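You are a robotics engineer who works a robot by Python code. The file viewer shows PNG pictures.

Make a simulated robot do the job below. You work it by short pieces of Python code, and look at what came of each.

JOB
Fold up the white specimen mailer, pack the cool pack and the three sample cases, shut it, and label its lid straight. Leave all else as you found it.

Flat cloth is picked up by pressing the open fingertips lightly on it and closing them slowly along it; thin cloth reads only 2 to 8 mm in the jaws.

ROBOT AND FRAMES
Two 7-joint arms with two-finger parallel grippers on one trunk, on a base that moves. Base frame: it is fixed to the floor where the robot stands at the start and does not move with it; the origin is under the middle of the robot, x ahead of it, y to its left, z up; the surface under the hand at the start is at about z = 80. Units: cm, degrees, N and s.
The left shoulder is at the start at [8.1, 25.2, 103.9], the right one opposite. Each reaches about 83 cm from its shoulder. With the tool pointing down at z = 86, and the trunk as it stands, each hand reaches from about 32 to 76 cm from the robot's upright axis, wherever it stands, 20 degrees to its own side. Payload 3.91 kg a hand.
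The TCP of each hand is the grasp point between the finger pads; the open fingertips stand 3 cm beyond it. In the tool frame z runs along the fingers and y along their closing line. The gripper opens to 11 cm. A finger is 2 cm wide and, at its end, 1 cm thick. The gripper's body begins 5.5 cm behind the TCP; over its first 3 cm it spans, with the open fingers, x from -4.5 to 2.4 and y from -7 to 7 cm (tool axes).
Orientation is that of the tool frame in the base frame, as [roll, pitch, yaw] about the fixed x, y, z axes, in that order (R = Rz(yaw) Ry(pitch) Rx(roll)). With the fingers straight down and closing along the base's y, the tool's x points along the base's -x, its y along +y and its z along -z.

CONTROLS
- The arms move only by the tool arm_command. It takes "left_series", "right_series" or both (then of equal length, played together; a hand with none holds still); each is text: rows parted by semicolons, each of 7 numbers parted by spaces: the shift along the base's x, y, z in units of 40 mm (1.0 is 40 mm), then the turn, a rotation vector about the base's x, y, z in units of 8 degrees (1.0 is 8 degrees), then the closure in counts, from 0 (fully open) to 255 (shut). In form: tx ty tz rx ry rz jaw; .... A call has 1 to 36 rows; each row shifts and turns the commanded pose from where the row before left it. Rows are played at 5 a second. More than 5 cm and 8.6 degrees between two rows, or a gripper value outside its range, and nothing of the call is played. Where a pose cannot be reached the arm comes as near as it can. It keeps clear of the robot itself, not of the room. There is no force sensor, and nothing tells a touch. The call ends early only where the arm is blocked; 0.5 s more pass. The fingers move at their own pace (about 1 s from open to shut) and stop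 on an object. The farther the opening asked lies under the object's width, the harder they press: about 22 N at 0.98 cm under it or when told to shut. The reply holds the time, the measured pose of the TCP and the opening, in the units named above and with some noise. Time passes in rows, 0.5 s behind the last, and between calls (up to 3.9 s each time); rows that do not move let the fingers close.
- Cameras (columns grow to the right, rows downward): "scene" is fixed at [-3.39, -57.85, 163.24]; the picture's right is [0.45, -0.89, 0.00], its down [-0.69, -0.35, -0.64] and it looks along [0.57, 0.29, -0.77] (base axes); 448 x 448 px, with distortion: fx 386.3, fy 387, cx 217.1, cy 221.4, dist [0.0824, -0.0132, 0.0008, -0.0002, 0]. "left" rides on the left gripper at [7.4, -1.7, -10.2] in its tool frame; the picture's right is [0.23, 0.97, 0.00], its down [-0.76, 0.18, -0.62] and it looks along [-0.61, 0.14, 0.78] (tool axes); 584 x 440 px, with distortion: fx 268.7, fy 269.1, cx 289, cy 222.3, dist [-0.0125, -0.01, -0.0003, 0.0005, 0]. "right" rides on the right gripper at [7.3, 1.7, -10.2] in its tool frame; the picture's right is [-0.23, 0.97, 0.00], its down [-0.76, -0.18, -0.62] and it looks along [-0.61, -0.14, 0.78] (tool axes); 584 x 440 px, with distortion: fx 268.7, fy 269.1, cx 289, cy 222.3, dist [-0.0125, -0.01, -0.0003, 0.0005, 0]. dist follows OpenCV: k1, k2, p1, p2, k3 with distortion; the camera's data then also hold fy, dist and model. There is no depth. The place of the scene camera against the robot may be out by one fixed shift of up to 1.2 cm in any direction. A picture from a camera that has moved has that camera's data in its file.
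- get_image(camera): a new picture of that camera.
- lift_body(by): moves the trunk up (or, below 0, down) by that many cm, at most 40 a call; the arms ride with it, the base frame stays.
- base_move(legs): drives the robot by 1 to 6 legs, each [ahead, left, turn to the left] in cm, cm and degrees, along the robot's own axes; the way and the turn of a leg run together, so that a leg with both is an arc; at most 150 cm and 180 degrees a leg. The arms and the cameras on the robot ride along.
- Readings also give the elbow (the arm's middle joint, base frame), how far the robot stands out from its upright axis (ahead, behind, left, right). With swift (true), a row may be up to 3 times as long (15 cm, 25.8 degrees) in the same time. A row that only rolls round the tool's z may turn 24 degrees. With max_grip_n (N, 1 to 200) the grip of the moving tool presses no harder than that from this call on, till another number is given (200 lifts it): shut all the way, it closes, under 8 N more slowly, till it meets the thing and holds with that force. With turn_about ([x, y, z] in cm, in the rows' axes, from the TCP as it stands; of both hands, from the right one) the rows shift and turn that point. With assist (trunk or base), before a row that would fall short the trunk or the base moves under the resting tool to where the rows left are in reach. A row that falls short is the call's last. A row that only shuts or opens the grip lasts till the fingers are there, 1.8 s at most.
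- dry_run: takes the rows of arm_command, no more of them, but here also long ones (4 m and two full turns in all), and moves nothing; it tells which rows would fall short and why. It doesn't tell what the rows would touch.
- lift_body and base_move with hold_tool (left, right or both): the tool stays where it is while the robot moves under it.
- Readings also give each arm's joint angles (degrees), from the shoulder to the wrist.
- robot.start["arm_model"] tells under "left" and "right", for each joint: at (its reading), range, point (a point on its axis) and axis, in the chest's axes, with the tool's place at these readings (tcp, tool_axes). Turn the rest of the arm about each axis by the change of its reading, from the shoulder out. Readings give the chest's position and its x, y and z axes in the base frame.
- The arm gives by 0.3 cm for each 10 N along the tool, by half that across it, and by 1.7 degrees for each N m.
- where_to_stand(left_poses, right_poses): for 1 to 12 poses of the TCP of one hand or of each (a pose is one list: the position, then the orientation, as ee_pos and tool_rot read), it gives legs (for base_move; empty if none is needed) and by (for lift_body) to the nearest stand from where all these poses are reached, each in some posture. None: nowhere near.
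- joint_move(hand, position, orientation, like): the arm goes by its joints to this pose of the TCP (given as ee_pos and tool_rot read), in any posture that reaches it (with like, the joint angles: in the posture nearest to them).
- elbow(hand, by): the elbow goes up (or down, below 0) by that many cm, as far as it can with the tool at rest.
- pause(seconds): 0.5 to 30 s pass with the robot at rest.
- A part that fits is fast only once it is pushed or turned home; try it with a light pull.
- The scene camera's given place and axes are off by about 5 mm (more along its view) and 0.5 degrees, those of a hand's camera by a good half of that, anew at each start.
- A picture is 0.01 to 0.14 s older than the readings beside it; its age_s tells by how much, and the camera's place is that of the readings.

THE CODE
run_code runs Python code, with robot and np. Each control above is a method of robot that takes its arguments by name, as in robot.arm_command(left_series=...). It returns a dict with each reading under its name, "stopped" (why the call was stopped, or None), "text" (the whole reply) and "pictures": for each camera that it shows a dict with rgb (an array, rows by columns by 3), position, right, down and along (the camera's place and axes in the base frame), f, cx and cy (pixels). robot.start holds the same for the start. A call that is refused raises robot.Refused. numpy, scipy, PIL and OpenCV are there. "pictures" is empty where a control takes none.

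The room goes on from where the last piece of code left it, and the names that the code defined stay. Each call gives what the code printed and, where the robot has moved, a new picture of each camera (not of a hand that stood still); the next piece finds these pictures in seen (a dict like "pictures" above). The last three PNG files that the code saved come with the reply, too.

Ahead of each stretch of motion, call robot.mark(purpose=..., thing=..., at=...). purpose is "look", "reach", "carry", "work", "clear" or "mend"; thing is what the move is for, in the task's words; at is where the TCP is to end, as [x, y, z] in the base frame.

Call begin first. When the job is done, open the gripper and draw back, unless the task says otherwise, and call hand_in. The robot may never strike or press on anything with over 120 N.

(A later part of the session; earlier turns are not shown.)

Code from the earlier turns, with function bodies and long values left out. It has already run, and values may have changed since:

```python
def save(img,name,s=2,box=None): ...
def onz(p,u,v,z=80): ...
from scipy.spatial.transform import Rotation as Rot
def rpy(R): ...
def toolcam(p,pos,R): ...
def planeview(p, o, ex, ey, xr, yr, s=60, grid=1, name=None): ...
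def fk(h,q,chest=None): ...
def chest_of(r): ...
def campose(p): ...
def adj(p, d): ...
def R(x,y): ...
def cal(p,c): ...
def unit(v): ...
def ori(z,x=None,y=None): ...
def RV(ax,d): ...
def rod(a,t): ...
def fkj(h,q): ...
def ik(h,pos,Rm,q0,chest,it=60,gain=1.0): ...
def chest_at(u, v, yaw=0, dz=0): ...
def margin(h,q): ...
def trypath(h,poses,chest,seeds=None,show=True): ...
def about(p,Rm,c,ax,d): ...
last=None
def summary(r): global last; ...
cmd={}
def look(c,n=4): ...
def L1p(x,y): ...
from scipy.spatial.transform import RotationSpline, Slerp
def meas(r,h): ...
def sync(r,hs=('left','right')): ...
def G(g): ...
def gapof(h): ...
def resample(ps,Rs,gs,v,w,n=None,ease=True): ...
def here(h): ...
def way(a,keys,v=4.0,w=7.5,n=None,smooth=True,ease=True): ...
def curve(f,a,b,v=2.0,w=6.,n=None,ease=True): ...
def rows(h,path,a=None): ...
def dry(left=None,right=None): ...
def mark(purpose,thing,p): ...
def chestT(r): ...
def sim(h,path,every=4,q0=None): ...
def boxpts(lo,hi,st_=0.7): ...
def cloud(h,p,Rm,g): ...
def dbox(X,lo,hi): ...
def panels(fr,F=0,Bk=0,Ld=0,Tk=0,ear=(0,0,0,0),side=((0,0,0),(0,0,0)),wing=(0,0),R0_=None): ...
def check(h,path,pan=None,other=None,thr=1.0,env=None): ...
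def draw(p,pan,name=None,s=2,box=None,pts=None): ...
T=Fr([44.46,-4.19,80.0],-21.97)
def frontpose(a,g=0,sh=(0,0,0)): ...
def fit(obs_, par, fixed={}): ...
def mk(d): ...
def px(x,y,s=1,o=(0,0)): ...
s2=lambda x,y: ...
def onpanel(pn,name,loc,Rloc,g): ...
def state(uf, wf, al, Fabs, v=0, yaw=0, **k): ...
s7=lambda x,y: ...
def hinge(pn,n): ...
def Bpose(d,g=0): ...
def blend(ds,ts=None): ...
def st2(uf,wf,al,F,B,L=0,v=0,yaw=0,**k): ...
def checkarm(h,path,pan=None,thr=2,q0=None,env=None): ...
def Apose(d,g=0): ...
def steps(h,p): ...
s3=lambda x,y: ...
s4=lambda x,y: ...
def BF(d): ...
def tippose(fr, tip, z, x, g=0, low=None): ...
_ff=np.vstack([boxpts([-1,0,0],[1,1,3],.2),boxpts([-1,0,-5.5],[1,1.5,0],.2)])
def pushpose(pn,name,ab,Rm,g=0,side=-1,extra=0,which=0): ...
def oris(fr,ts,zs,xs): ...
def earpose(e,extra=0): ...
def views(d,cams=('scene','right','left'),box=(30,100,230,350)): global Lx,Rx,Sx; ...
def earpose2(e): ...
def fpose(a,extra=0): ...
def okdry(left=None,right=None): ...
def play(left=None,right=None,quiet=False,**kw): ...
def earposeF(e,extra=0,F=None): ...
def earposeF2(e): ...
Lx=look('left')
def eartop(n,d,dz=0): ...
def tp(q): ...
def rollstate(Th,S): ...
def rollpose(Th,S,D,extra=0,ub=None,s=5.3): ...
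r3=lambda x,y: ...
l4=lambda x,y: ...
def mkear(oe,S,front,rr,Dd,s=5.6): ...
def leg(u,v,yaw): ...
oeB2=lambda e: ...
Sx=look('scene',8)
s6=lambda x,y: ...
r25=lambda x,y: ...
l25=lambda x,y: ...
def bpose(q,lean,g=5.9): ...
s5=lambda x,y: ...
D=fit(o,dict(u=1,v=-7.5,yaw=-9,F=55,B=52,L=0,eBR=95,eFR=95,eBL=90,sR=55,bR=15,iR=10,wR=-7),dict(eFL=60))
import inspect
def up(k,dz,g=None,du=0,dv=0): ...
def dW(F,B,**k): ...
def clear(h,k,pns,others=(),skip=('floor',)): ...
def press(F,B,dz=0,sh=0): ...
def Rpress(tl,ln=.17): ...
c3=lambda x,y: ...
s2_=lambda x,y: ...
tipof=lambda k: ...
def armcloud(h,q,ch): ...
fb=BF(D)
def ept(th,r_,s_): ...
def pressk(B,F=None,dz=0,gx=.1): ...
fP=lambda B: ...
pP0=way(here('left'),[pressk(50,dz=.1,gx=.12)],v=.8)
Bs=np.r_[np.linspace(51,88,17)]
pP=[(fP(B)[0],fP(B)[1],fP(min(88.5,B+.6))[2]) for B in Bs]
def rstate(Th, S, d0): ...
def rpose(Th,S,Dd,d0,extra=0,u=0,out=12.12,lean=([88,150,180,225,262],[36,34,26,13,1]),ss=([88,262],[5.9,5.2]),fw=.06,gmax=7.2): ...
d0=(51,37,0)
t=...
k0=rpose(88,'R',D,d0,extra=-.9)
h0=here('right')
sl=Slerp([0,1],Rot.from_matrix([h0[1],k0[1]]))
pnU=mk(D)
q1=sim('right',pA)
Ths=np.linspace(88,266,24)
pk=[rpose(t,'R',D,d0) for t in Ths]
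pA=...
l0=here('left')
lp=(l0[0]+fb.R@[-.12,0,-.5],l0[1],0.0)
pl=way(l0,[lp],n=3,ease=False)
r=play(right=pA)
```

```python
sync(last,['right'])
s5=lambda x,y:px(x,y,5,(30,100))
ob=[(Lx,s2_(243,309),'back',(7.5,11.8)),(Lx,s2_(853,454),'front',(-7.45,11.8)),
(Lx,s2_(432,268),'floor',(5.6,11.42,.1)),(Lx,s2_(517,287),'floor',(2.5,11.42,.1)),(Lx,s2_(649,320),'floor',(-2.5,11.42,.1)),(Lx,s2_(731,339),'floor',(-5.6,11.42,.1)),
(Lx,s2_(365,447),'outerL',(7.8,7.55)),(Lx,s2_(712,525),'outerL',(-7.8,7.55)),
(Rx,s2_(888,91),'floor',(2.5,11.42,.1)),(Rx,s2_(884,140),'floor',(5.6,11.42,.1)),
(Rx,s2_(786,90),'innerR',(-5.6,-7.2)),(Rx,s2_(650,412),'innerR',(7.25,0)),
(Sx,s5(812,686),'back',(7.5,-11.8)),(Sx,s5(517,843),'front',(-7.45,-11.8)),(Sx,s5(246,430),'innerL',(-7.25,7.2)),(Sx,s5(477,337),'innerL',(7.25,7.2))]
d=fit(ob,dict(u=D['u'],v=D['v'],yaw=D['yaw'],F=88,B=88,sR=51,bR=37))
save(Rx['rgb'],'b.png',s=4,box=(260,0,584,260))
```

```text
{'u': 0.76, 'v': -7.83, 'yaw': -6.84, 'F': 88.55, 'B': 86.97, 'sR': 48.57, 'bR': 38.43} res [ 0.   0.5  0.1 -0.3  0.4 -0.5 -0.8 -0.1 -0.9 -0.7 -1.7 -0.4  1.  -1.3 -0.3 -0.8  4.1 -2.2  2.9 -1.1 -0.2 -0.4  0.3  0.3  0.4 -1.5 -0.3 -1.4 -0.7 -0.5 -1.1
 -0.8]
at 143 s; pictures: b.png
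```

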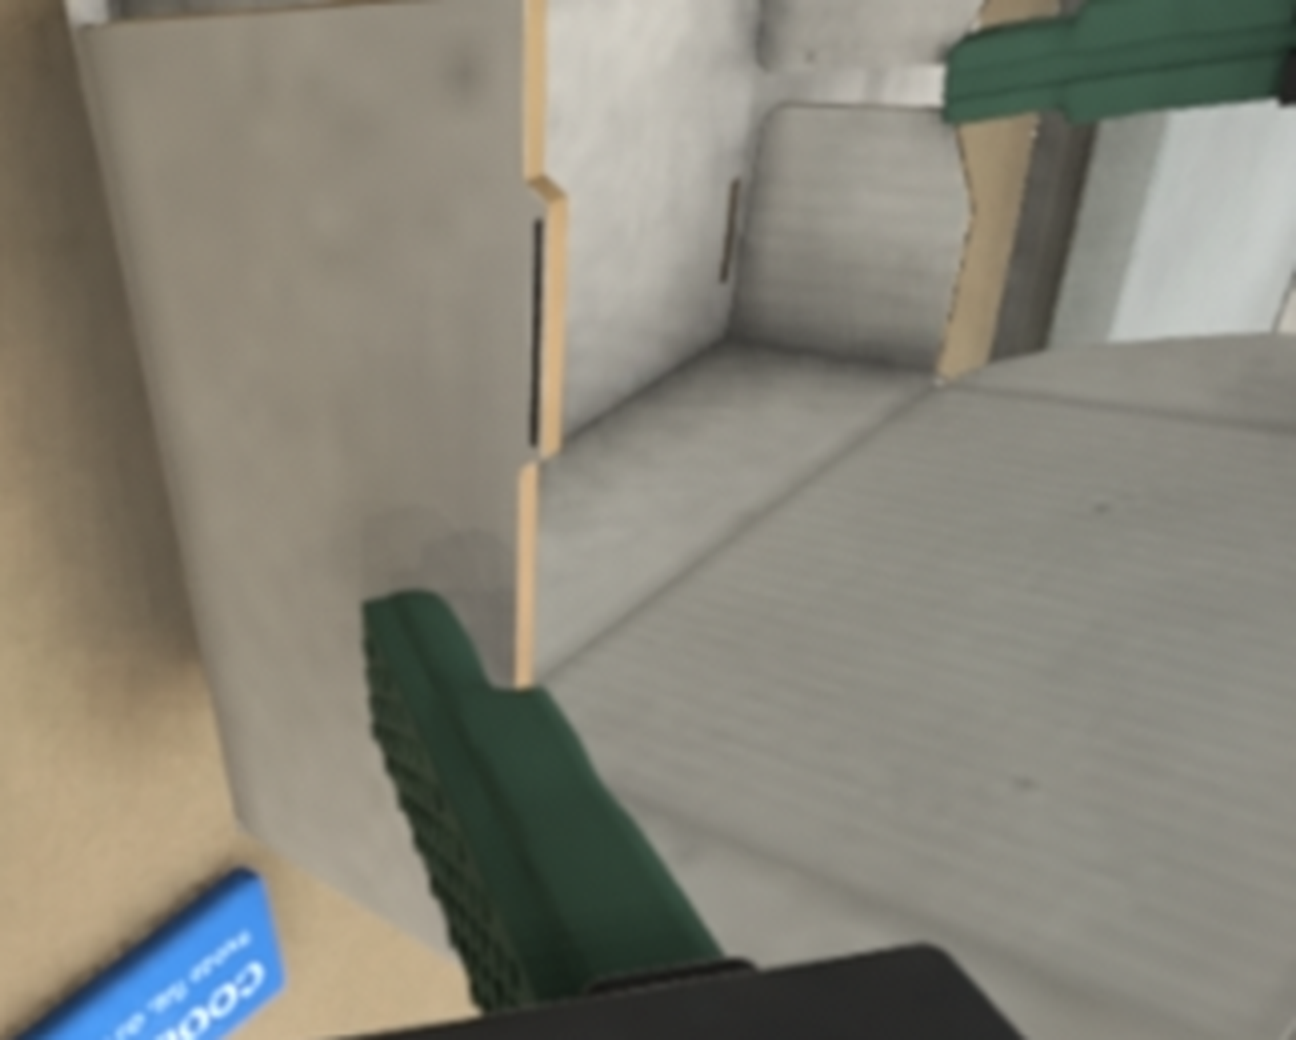

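```python
D.update({k:d[k] for k in d});fb=BF(D);d0=(48.6,38.4,0)
fr_=lambda t:rpose(t,'R',D,d0,ss=([88,262],[5.7,5.2]))
p0=way(here('right'),[fr_(90)],v=1.5)
p1=curve(fr_,90,192,v=1.4,w=5)
print(len(p0),len(p1))
mark('work','right side wall (roll it over the ears)',p1[-1][0])
r=play(right=p0+p1)
views(dict(D,**rstate(192,'R',d0)))
```

```text
2 12
left T-pos [1.78 4.11 8.97] z[ 0.09 -0.18 -0.98] x[-0.14 -0.98  0.17] gap 0.00 q[110.  53. -66. 110. -95.  94. -24.] | err [ 0.06 -0.09  0.4 ] 0.5deg
right T-pos [ -0.62 -18.13   8.69] z[ 0.1   0.37 -0.92] x[-0.99  0.15 -0.05] gap 6.28 q[121.  13. -81.  76.  97. -78.  52.] | err [0.05 0.09 0.1 ] 0.5deg
t 146.1 stopped None robot [-56.14  -2.5 ] -19.03 chest z 104.65
TEXT ["right joints allow a turn about the tool's z of: [120.0, -220.0]"]
at 146 s; pictures: scene, right, a.png, b.png, c.png
```

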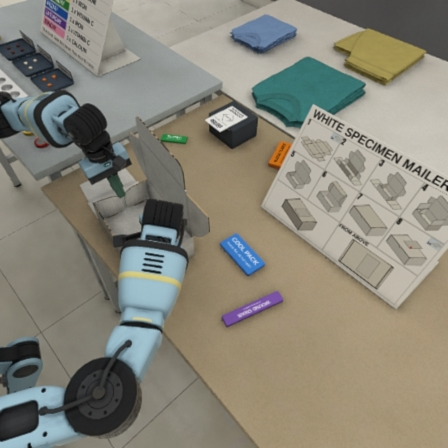

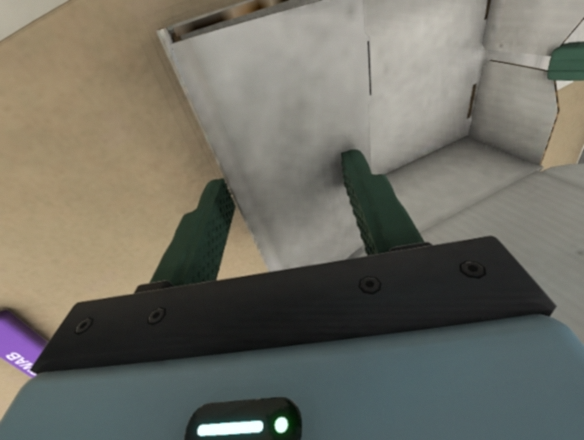

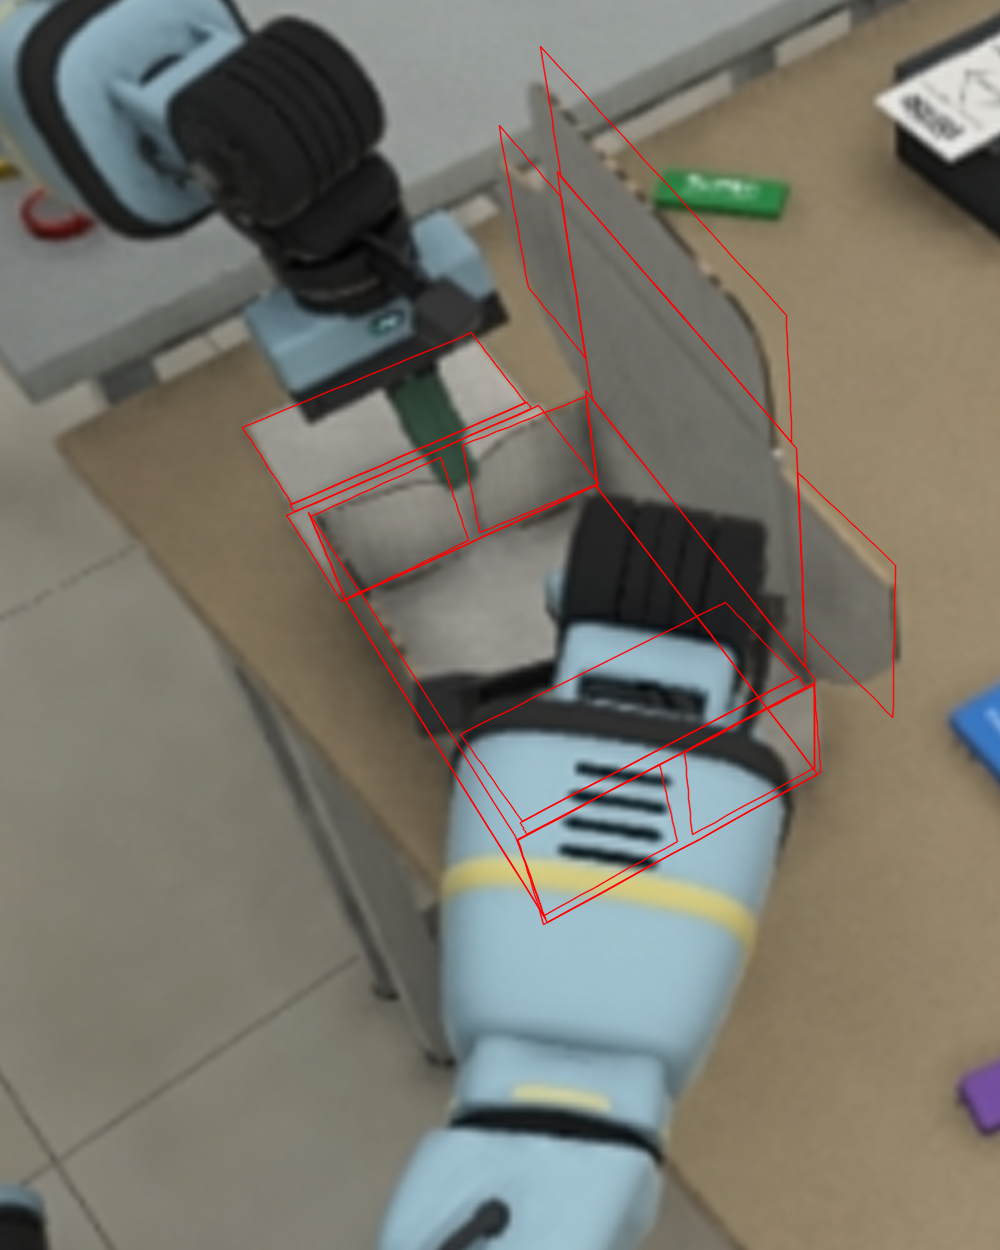

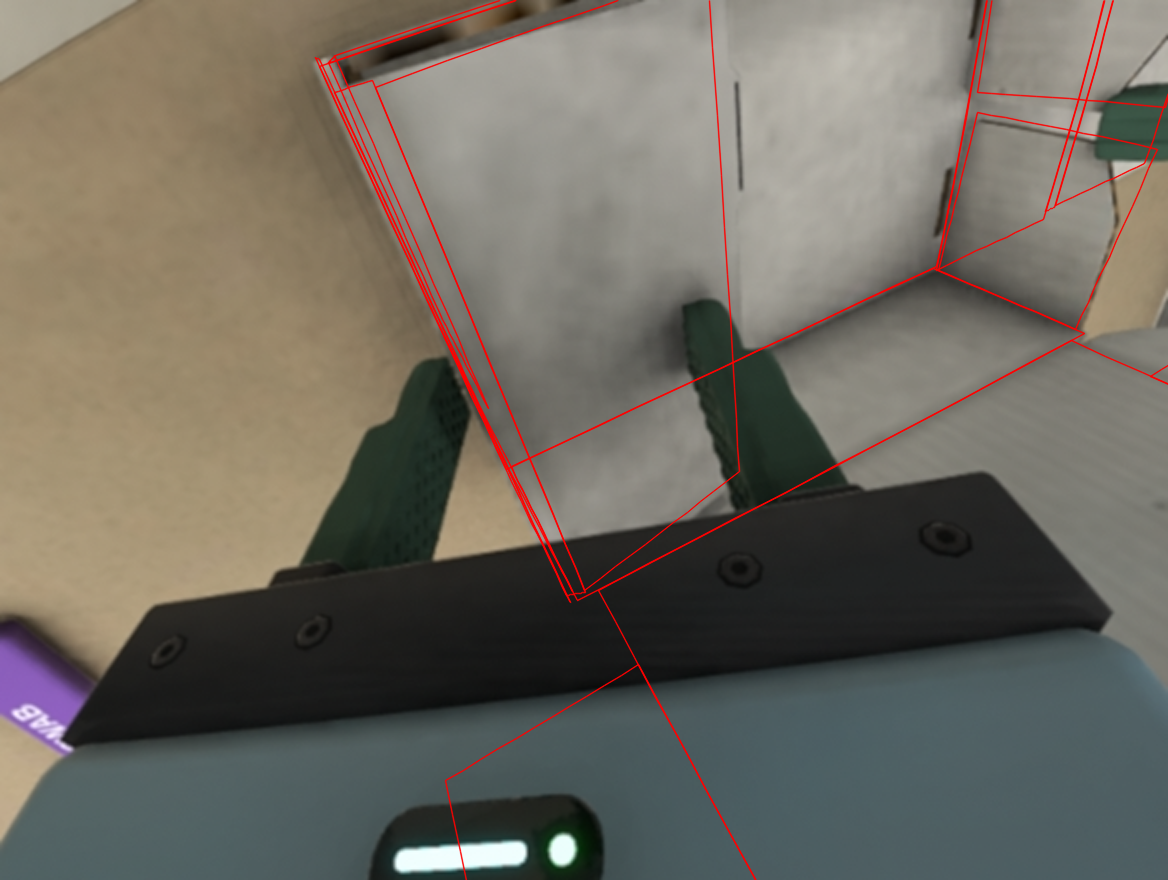

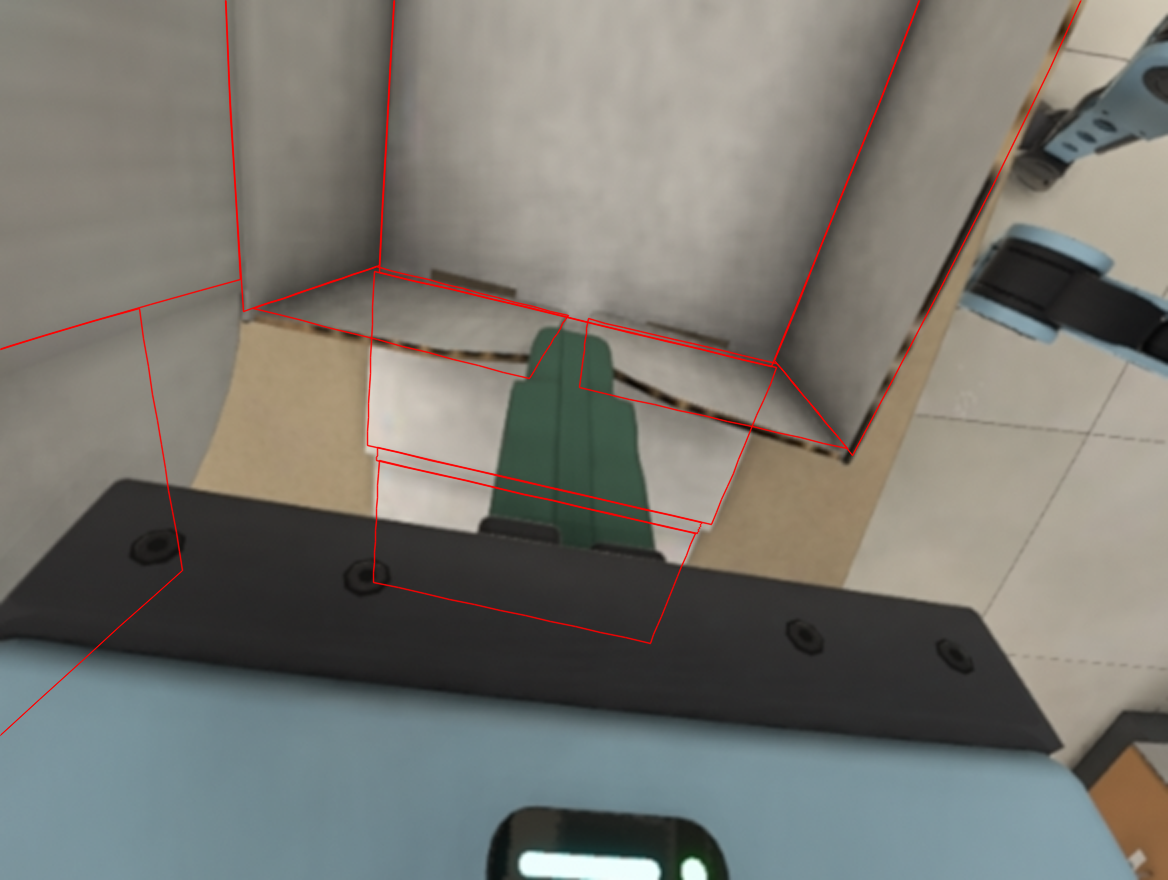

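```python
D['v']+=.1;fb=BF(D)
fr_=lambda t:rpose(t,'R',D,d0,ss=([88,262],[5.7,5.2]))
Ths=np.linspace(197,258,11);p2=[fr_(t) for t in Ths]
print([round(k[2],2) for k in p2])
mark('work','right inner wall (down and out against the ears)',p2[-1][0])
r=play(right=p2)
views(dict(D,**rstate(258,'R',d0)))
```

```text
[np.float64(5.92), np.float64(5.69), np.float64(5.42), np.float64(5.1), np.float64(4.74), np.float64(4.33), np.float64(3.9), np.float64(3.43), np.float64(2.94), np.float64(2.42), np.float64(1.89)]
left T-pos [1.81 4.17 8.9 ] z[ 0.09 -0.18 -0.98] x[-0.14 -0.98  0.17] gap 0.00 q[110.  53. -66. 110. -95.  93. -24.] | err [ 0.09 -0.03  0.33] 0.6deg
right T-pos [ -0.72 -18.34   5.96] z[ 0.07  0.05 -1.  ] x[-0.99  0.12 -0.06] gap 2.38 q[125.   6. -89.  72.  90. -87.  55.] | err [0.05 0.58 0.44] 1.1deg
t 148.6 stopped None robot [-56.13  -2.49] -19.03 chest z 104.65
TEXT ["right joints allow a turn about the tool's z of: [120.0, -220.0]"]
at 149 s; pictures: scene, right, a.png, b.png, c.png
```

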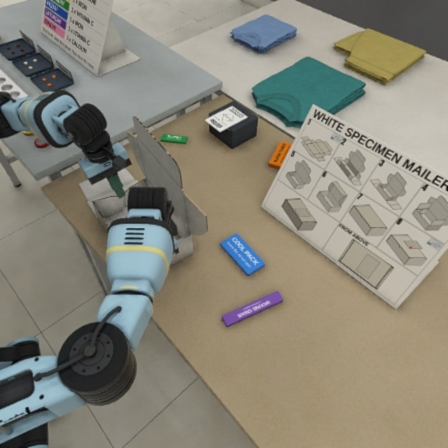

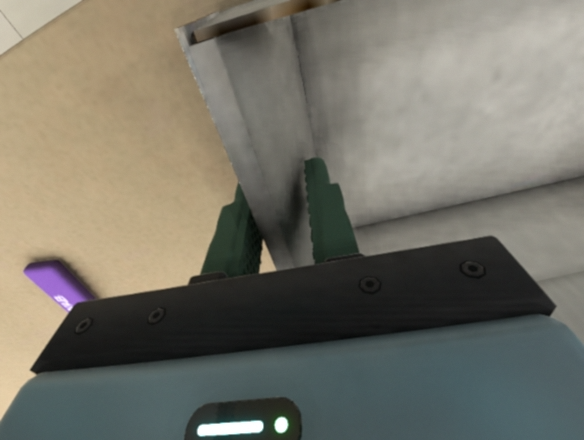

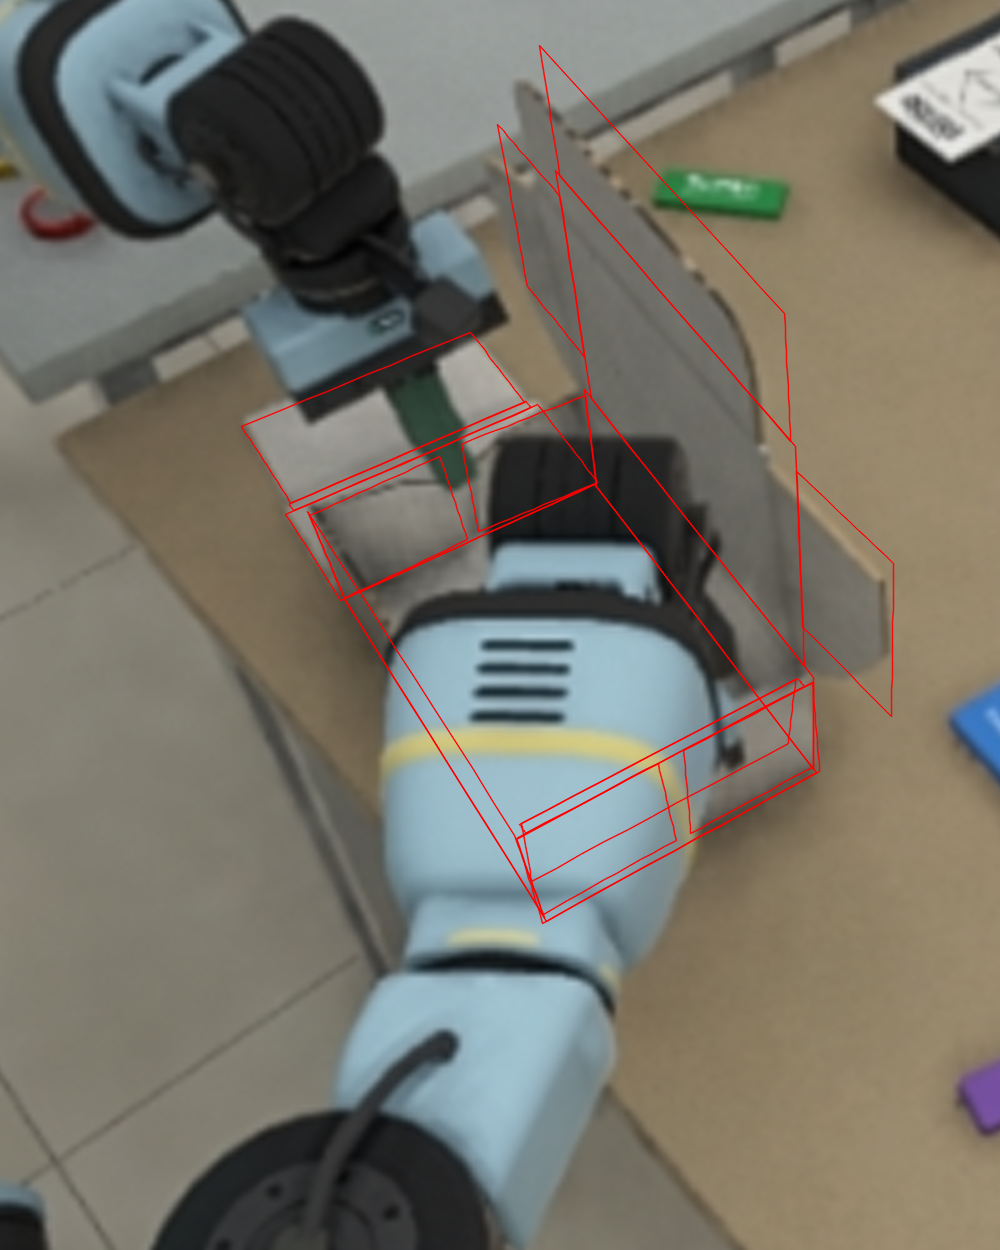

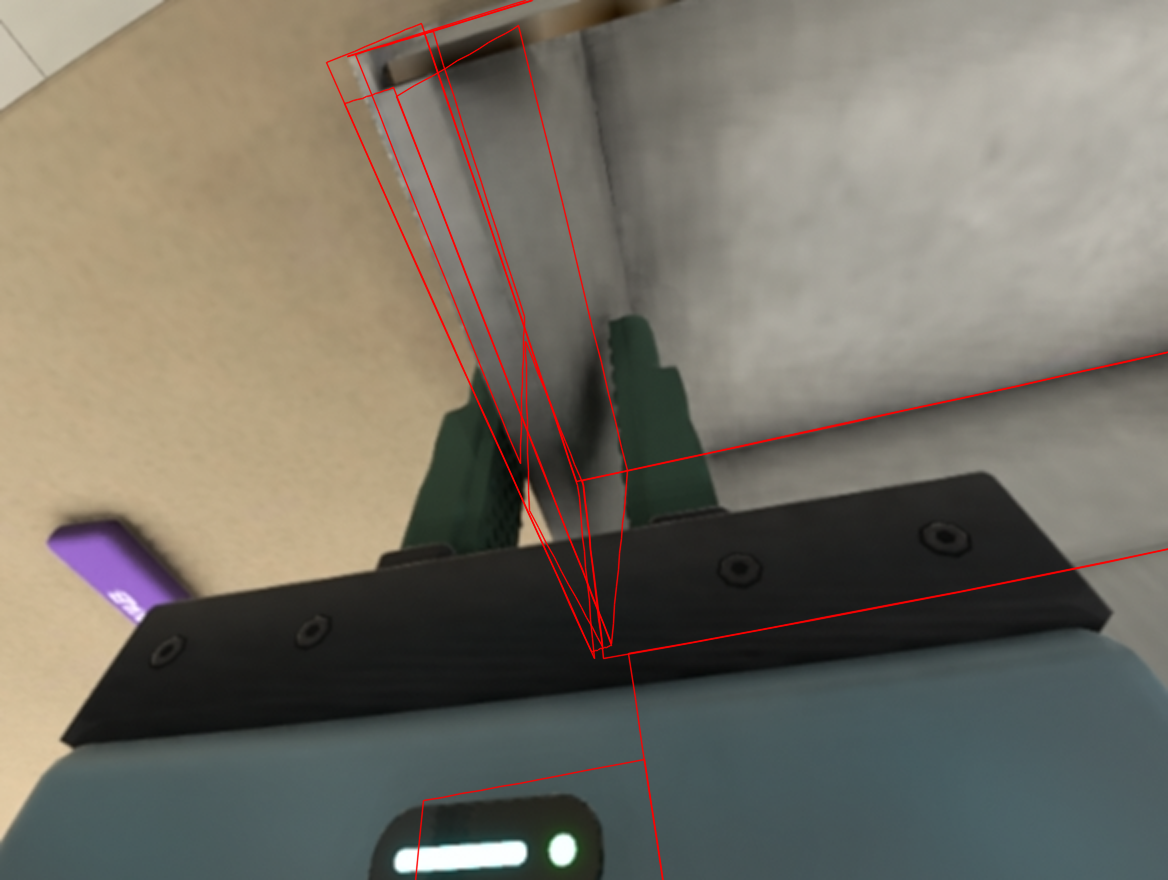

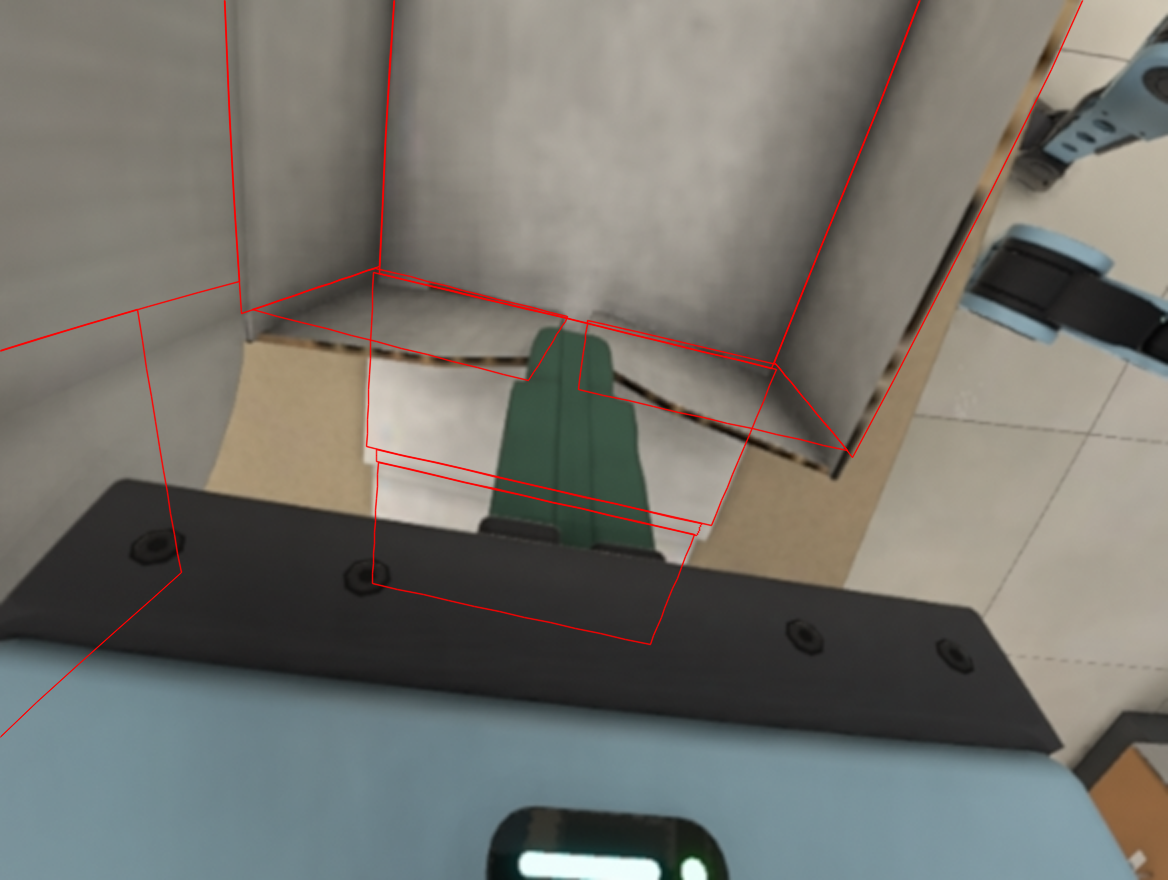

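```python
save(Rx['rgb'],'b.png',s=7,box=(160,0,350,150))
im=Rx['rgb'].astype(float);g_=np.clip((im-60)*2.2,0,255).astype(np.uint8)
save(g_,'a.png',s=4,box=(150,0,420,290))
print(last['text'])
```

```text
time: 148.6
left_ee_pos: [47.7, -1.0, 88.9]
left_tool_rot: [-173.2, -9.7, -120.2]
left_finger_gap: 0.0
left_joint angles: [110.4, 53.2, -66.0, 109.9, -95.1, 93.4, -24.4]
left_elbow: [47.32, 32.51, 99.73]
right_ee_pos: [36.93, -20.93, 85.96]
right_tool_rot: [176.6, 3.5, 151.2]
right_finger_gap: 2.38
right_joint angles: [124.7, 5.6, -88.9, 72.3, 89.6, -86.7, 54.7]
right_elbow: [6.8, -32.16, 104.41]
right joints allow a turn about the tool's z of: [120.0, -220.0]
trunk travel left (down, up): [-29.8, 21.7]
robot x, y, heading: [-8.53, 14.5, -41.0]
stands out: [61.7, 31.7, 57.8, 32.0]
chest position: [-3.45, 10.15, 104.65]
chest axes: [[0.6291, -0.5442, -0.555], [0.6541, 0.7564, -0.0002], [0.4199, -0.3629, 0.8318]]
at 149 s; pictures: b.png, a.png
```

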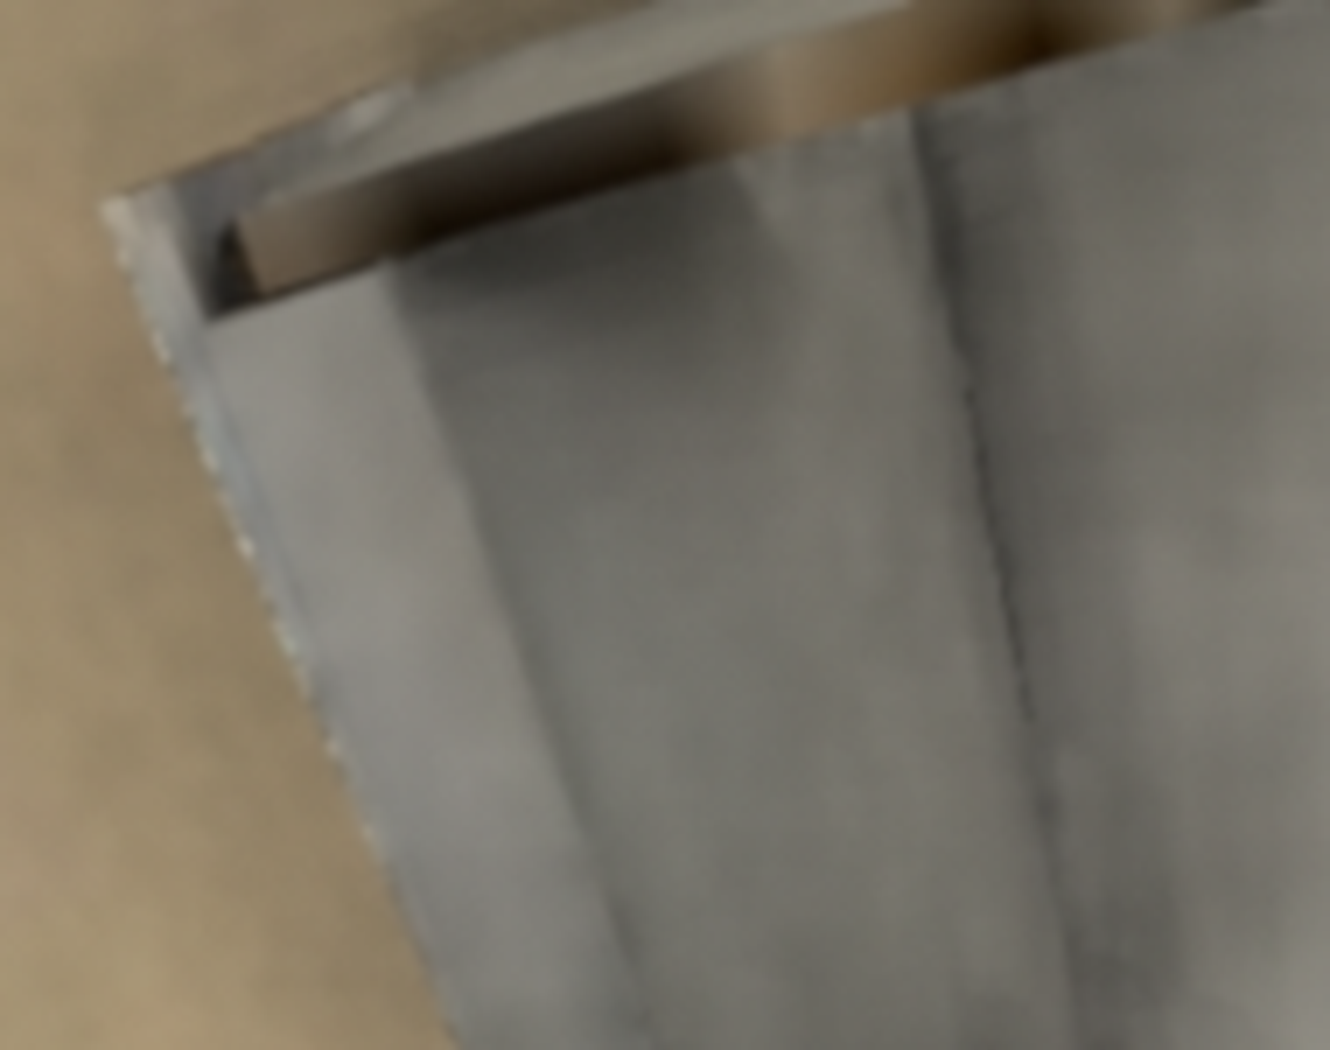

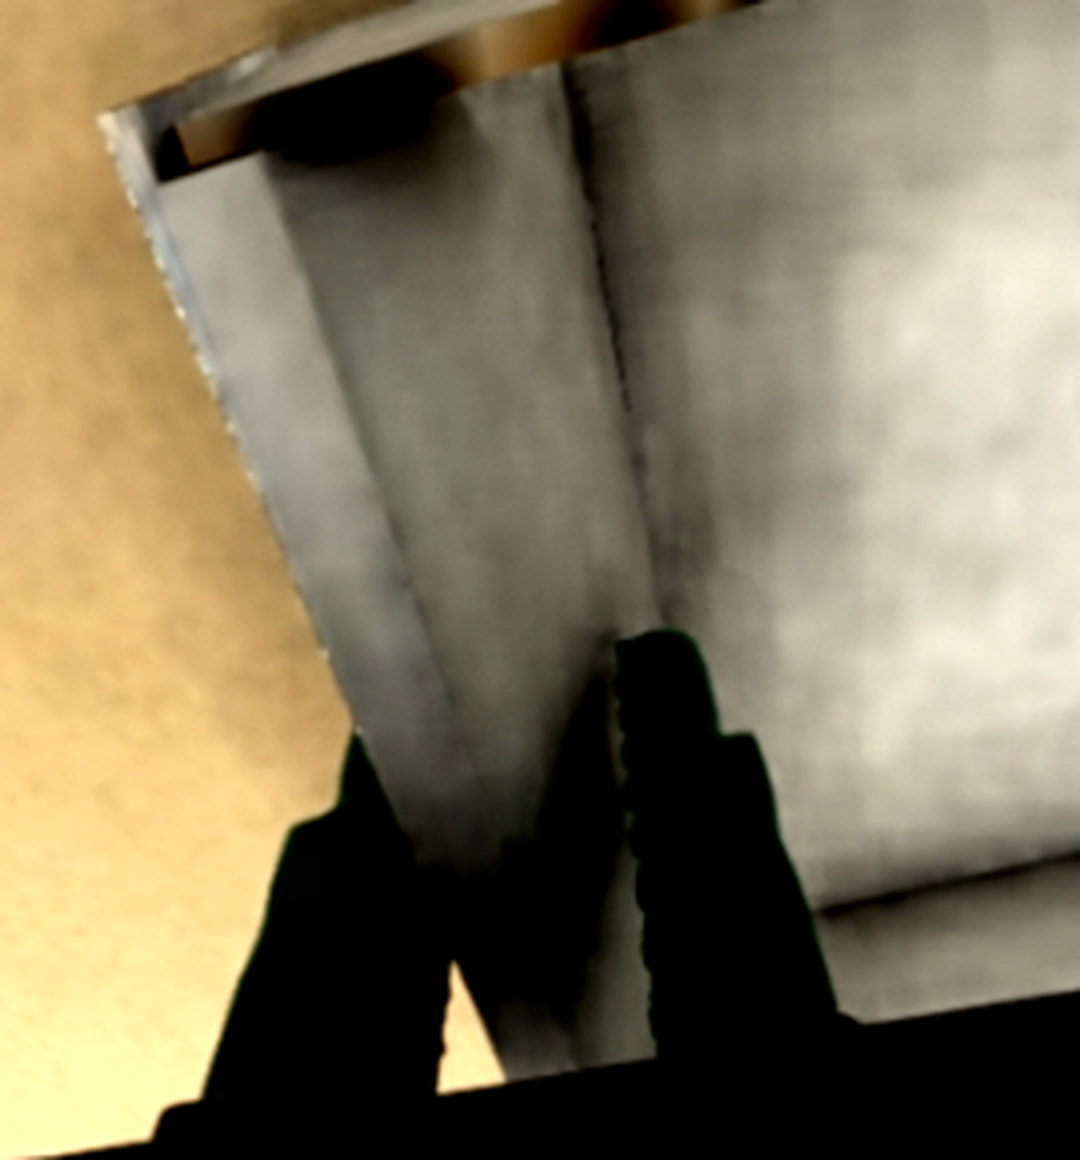

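```python
c7=lambda x,y:px(x,y,7,(160,0))
ob=[(Lx,s2_(249,341),'back',(7.5,11.8)),(Lx,s2_(836,478),'front',(-7.45,11.8)),
(Lx,s2_(363,463),'outerL',(7.8,7.55)),(Lx,s2_(706,541),'outerL',(-7.8,7.55)),(Rx,c7(248,250),'front',(-7.45,-11.8)),(Rx,c7(410,85),'floor',(-7.8,-12.1))]
d=fit(ob,dict(u=D['u'],v=D['v'],yaw=D['yaw'],F=88,B=88))
f_=BF(d);cam=f_.l(Rx['position']);print('cam',cam)
def raysec(p,uv,ws):
    return [f_.l(onz(p,uv,w)).round(2) for w in ws]
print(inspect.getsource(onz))
for n,pts in (('outer top',[(100,205),(250,570),(450,1030)]),('root',[(208,322),(300,620)]),('junction',[(383,262),(500,590),(650,1000)]),('bottom',[(908,108),(965,370),(1075,1000)])):
    for q_ in pts: print(n,raysec(Rx,c7(*q_),(7.8,7.2) if n!='bottom' else (.2,.6)))
hp,hR_=meas(last,'right');t=hp+3*hR_[:,2];print(f_.l(t+hR_[:,1]*1.19),f_.l(t-hR_[:,1]*1.19))
```

```text
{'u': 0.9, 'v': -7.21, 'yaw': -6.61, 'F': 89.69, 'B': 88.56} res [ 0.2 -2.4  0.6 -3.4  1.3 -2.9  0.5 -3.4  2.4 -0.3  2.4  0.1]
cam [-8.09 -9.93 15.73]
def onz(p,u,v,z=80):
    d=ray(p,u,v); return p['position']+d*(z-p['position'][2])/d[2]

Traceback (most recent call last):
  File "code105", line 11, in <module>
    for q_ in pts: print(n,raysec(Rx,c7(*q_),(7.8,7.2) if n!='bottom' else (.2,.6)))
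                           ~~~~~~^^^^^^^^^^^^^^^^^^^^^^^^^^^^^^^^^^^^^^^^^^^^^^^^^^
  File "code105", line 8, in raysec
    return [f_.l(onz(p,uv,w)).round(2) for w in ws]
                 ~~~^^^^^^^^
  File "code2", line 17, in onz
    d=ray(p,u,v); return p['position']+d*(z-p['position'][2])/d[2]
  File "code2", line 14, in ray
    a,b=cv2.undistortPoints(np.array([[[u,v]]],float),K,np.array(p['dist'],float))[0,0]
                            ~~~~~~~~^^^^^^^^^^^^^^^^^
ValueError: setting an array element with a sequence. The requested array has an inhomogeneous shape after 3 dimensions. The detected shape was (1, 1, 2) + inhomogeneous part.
at 149 s; pictures: none, as the robot has not moved
```

```python
def raysec(p,uv,ws): return [f_.l(onz(p,uv[0],uv[1],w)).round(2) for w in ws]
d2=fit(ob[:4],dict(u=D['u'],v=D['v'],yaw=D['yaw'],F=88,B=88))
for n,pts in (('outer top',[(100,205),(250,570),(450,1030)]),('root',[(208,322),(300,620)]),('junction',[(383,262),(500,590),(650,1000)]),('bottom',[(908,108),(965,370),(1075,1000)]),('front corner top',[(238,215),(258,288)]),('floor corner',[(410,85)])):
    for q_ in pts: print(n,raysec(Rx,c7(*q_),(7.8,7.2) if n not in('bottom','floor corner') else (.1,.6)))
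hp,hR_=meas(last,'right');t=hp+3*hR_[:,2];print(f_.l(t+hR_[:,1]*1.19),f_.l(t-hR_[:,1]*1.19))
Sx=look('scene',8);save(Sx['rgb'],'a.png',s=10,box=(150,190,230,290))
```

```text
{'u': 0.86, 'v': -7.02, 'yaw': -6.83, 'F': 89.32, 'B': 88.21} res [-0.1  0.5 -0.1  0.4  1.1 -1.4 -0.4 -1.5]
outer top [array([ -7.91, -12.22,   7.8 ]), array([ -7.89, -12.4 ,   7.2 ])]
outer top [array([ -6.73, -12.24,   7.8 ]), array([ -6.62, -12.42,   7.2 ])]
outer top [array([ -4.79, -12.23,   7.8 ]), array([ -4.54, -12.41,   7.2 ])]
root [array([ -7.5 , -12.03,   7.8 ]), array([ -7.46, -12.19,   7.2 ])]
root [array([ -6.52, -12.14,   7.8 ]), array([ -6.4 , -12.31,   7.2 ])]
junction [array([ -7.52, -11.37,   7.8 ]), array([ -7.47, -11.48,   7.2 ])]
junction [array([ -6.42, -11.36,   7.8 ]), array([ -6.3 , -11.47,   7.2 ])]
junction [array([ -4.69, -11.34,   7.8 ]), array([ -4.43, -11.44,   7.2 ])]
bottom [array([-6.92, -9.07,  0.1 ]), array([-6.96, -9.1 ,  0.6 ])]
bottom [array([-5.34, -9.02,  0.1 ]), array([-5.43, -9.05,  0.6 ])]
bottom [array([-0.4, -9.1,  0.1]), array([-0.65, -9.12,  0.6 ])]
front corner top [array([ -7.76, -11.79,   7.8 ]), array([ -7.74, -11.93,   7.2 ])]
front corner top [array([ -7.55, -11.82,   7.8 ]), array([ -7.51, -11.96,   7.2 ])]
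floor corner [array([ -7.83, -12.2 ,   0.1 ]), array([ -7.84, -12.13,   0.6 ])]
[-0.15 -9.88  3.04] [ -0.15 -12.25   2.9 ]
at 149 s; pictures: a.png
```

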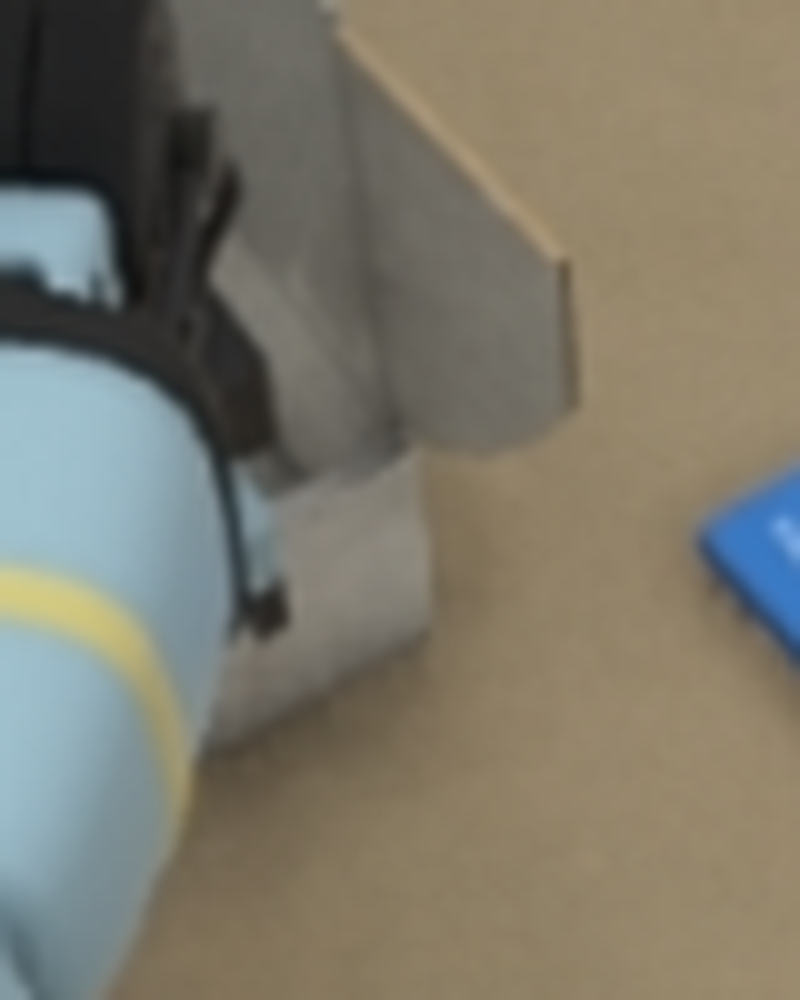

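```python
D.update({k:d[k] for k in d});fb=BF(D)
def pinchk(S,g,w,lam=0,u=0,out=12.22,gc=None,fw=.06):
    sg=-1 if S=='R' else 1;ln=np.radians(lam)
    Rm=fb.R@ori([fw,-sg*np.sin(ln),-np.cos(ln)],x=[-1,0,0])
    return (fb.w([u,sg*(out-g/2),w])-3*Rm[:,2],Rm,g if gc is None else gc)
m=meas(last,'right')
p3=[((cmd['right'][0]+m[0])/2,cmd['right'][1],2.3),pinchk('R',2.7,2.95,1.5),pinchk('R',3.2,2.4,.5),pinchk('R',3.45,1.6,-.5,out=12.3),pinchk('R',3.5,.95,-1.5,out=12.38),pinchk('R',3.5,.72,-1.5,out=12.38)]
p4=[pinchk('R',3.1,.72,-1,out=12.33,gc=2.8),pinchk('R',2.6,.75,.5,gc=2.0),pinchk('R',2.1,.78,1.5,gc=1.2),pinchk('R',1.6,.8,1.5,gc=.5),pinchk('R',1.2,.8,1,gc=0),pinchk('R',.95,.8,.3,gc=0),pinchk('R',.9,.8,0,gc=0)]
for k in p3+p4: print(tipof(k),k[2])
mark('work','right inner wall (press its foot out against the ears)',p4[-1][0])
r=play(right=p3+p4)
views(dict(D,**rstate(269,'R',d0)))
```

```text
[ -0.14 -11.41   2.75] 2.3
[  0.   -10.87   2.95] 2.7
[  0.   -10.62   2.4 ] 3.2
[  0.   -10.58   1.6 ] 3.45
[ -0.   -10.63   0.95] 3.5
[ -0.   -10.63   0.72] 3.5
[  0.   -10.78   0.72] 2.8
[  0.   -10.92   0.75] 2.0
[  0.   -11.17   0.78] 1.2
[  0.   -11.42   0.8 ] 0.5
[  0.   -11.62   0.8 ] 0
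[  0.   -11.75   0.8 ] 0
[ -0.   -11.77   0.8 ] 0
left T-pos [1.63 4.28 8.98] z[ 0.09 -0.18 -0.98] x[-0.14 -0.98  0.17] gap 0.00 q[110.  53. -66. 110. -95.  93. -24.] | err [-0.1   0.08  0.41] 0.2deg
right T-pos [ -0.64 -18.37   3.93] z[ 0.06  0.01 -1.  ] x[-0.99  0.12 -0.06] gap 1.52 q[124.   4. -91.  71.  88. -86.  55.] | err [-0.01  0.51  0.14] 1.0deg
t 151.8 stopped None robot [-56.14  -2.5 ] -19.03 chest z 104.98
TEXT ["right joints allow a turn about the tool's z of: [120.0, -220.0]"]
at 152 s; pictures: scene, right, a.png, b.png, c.png
```

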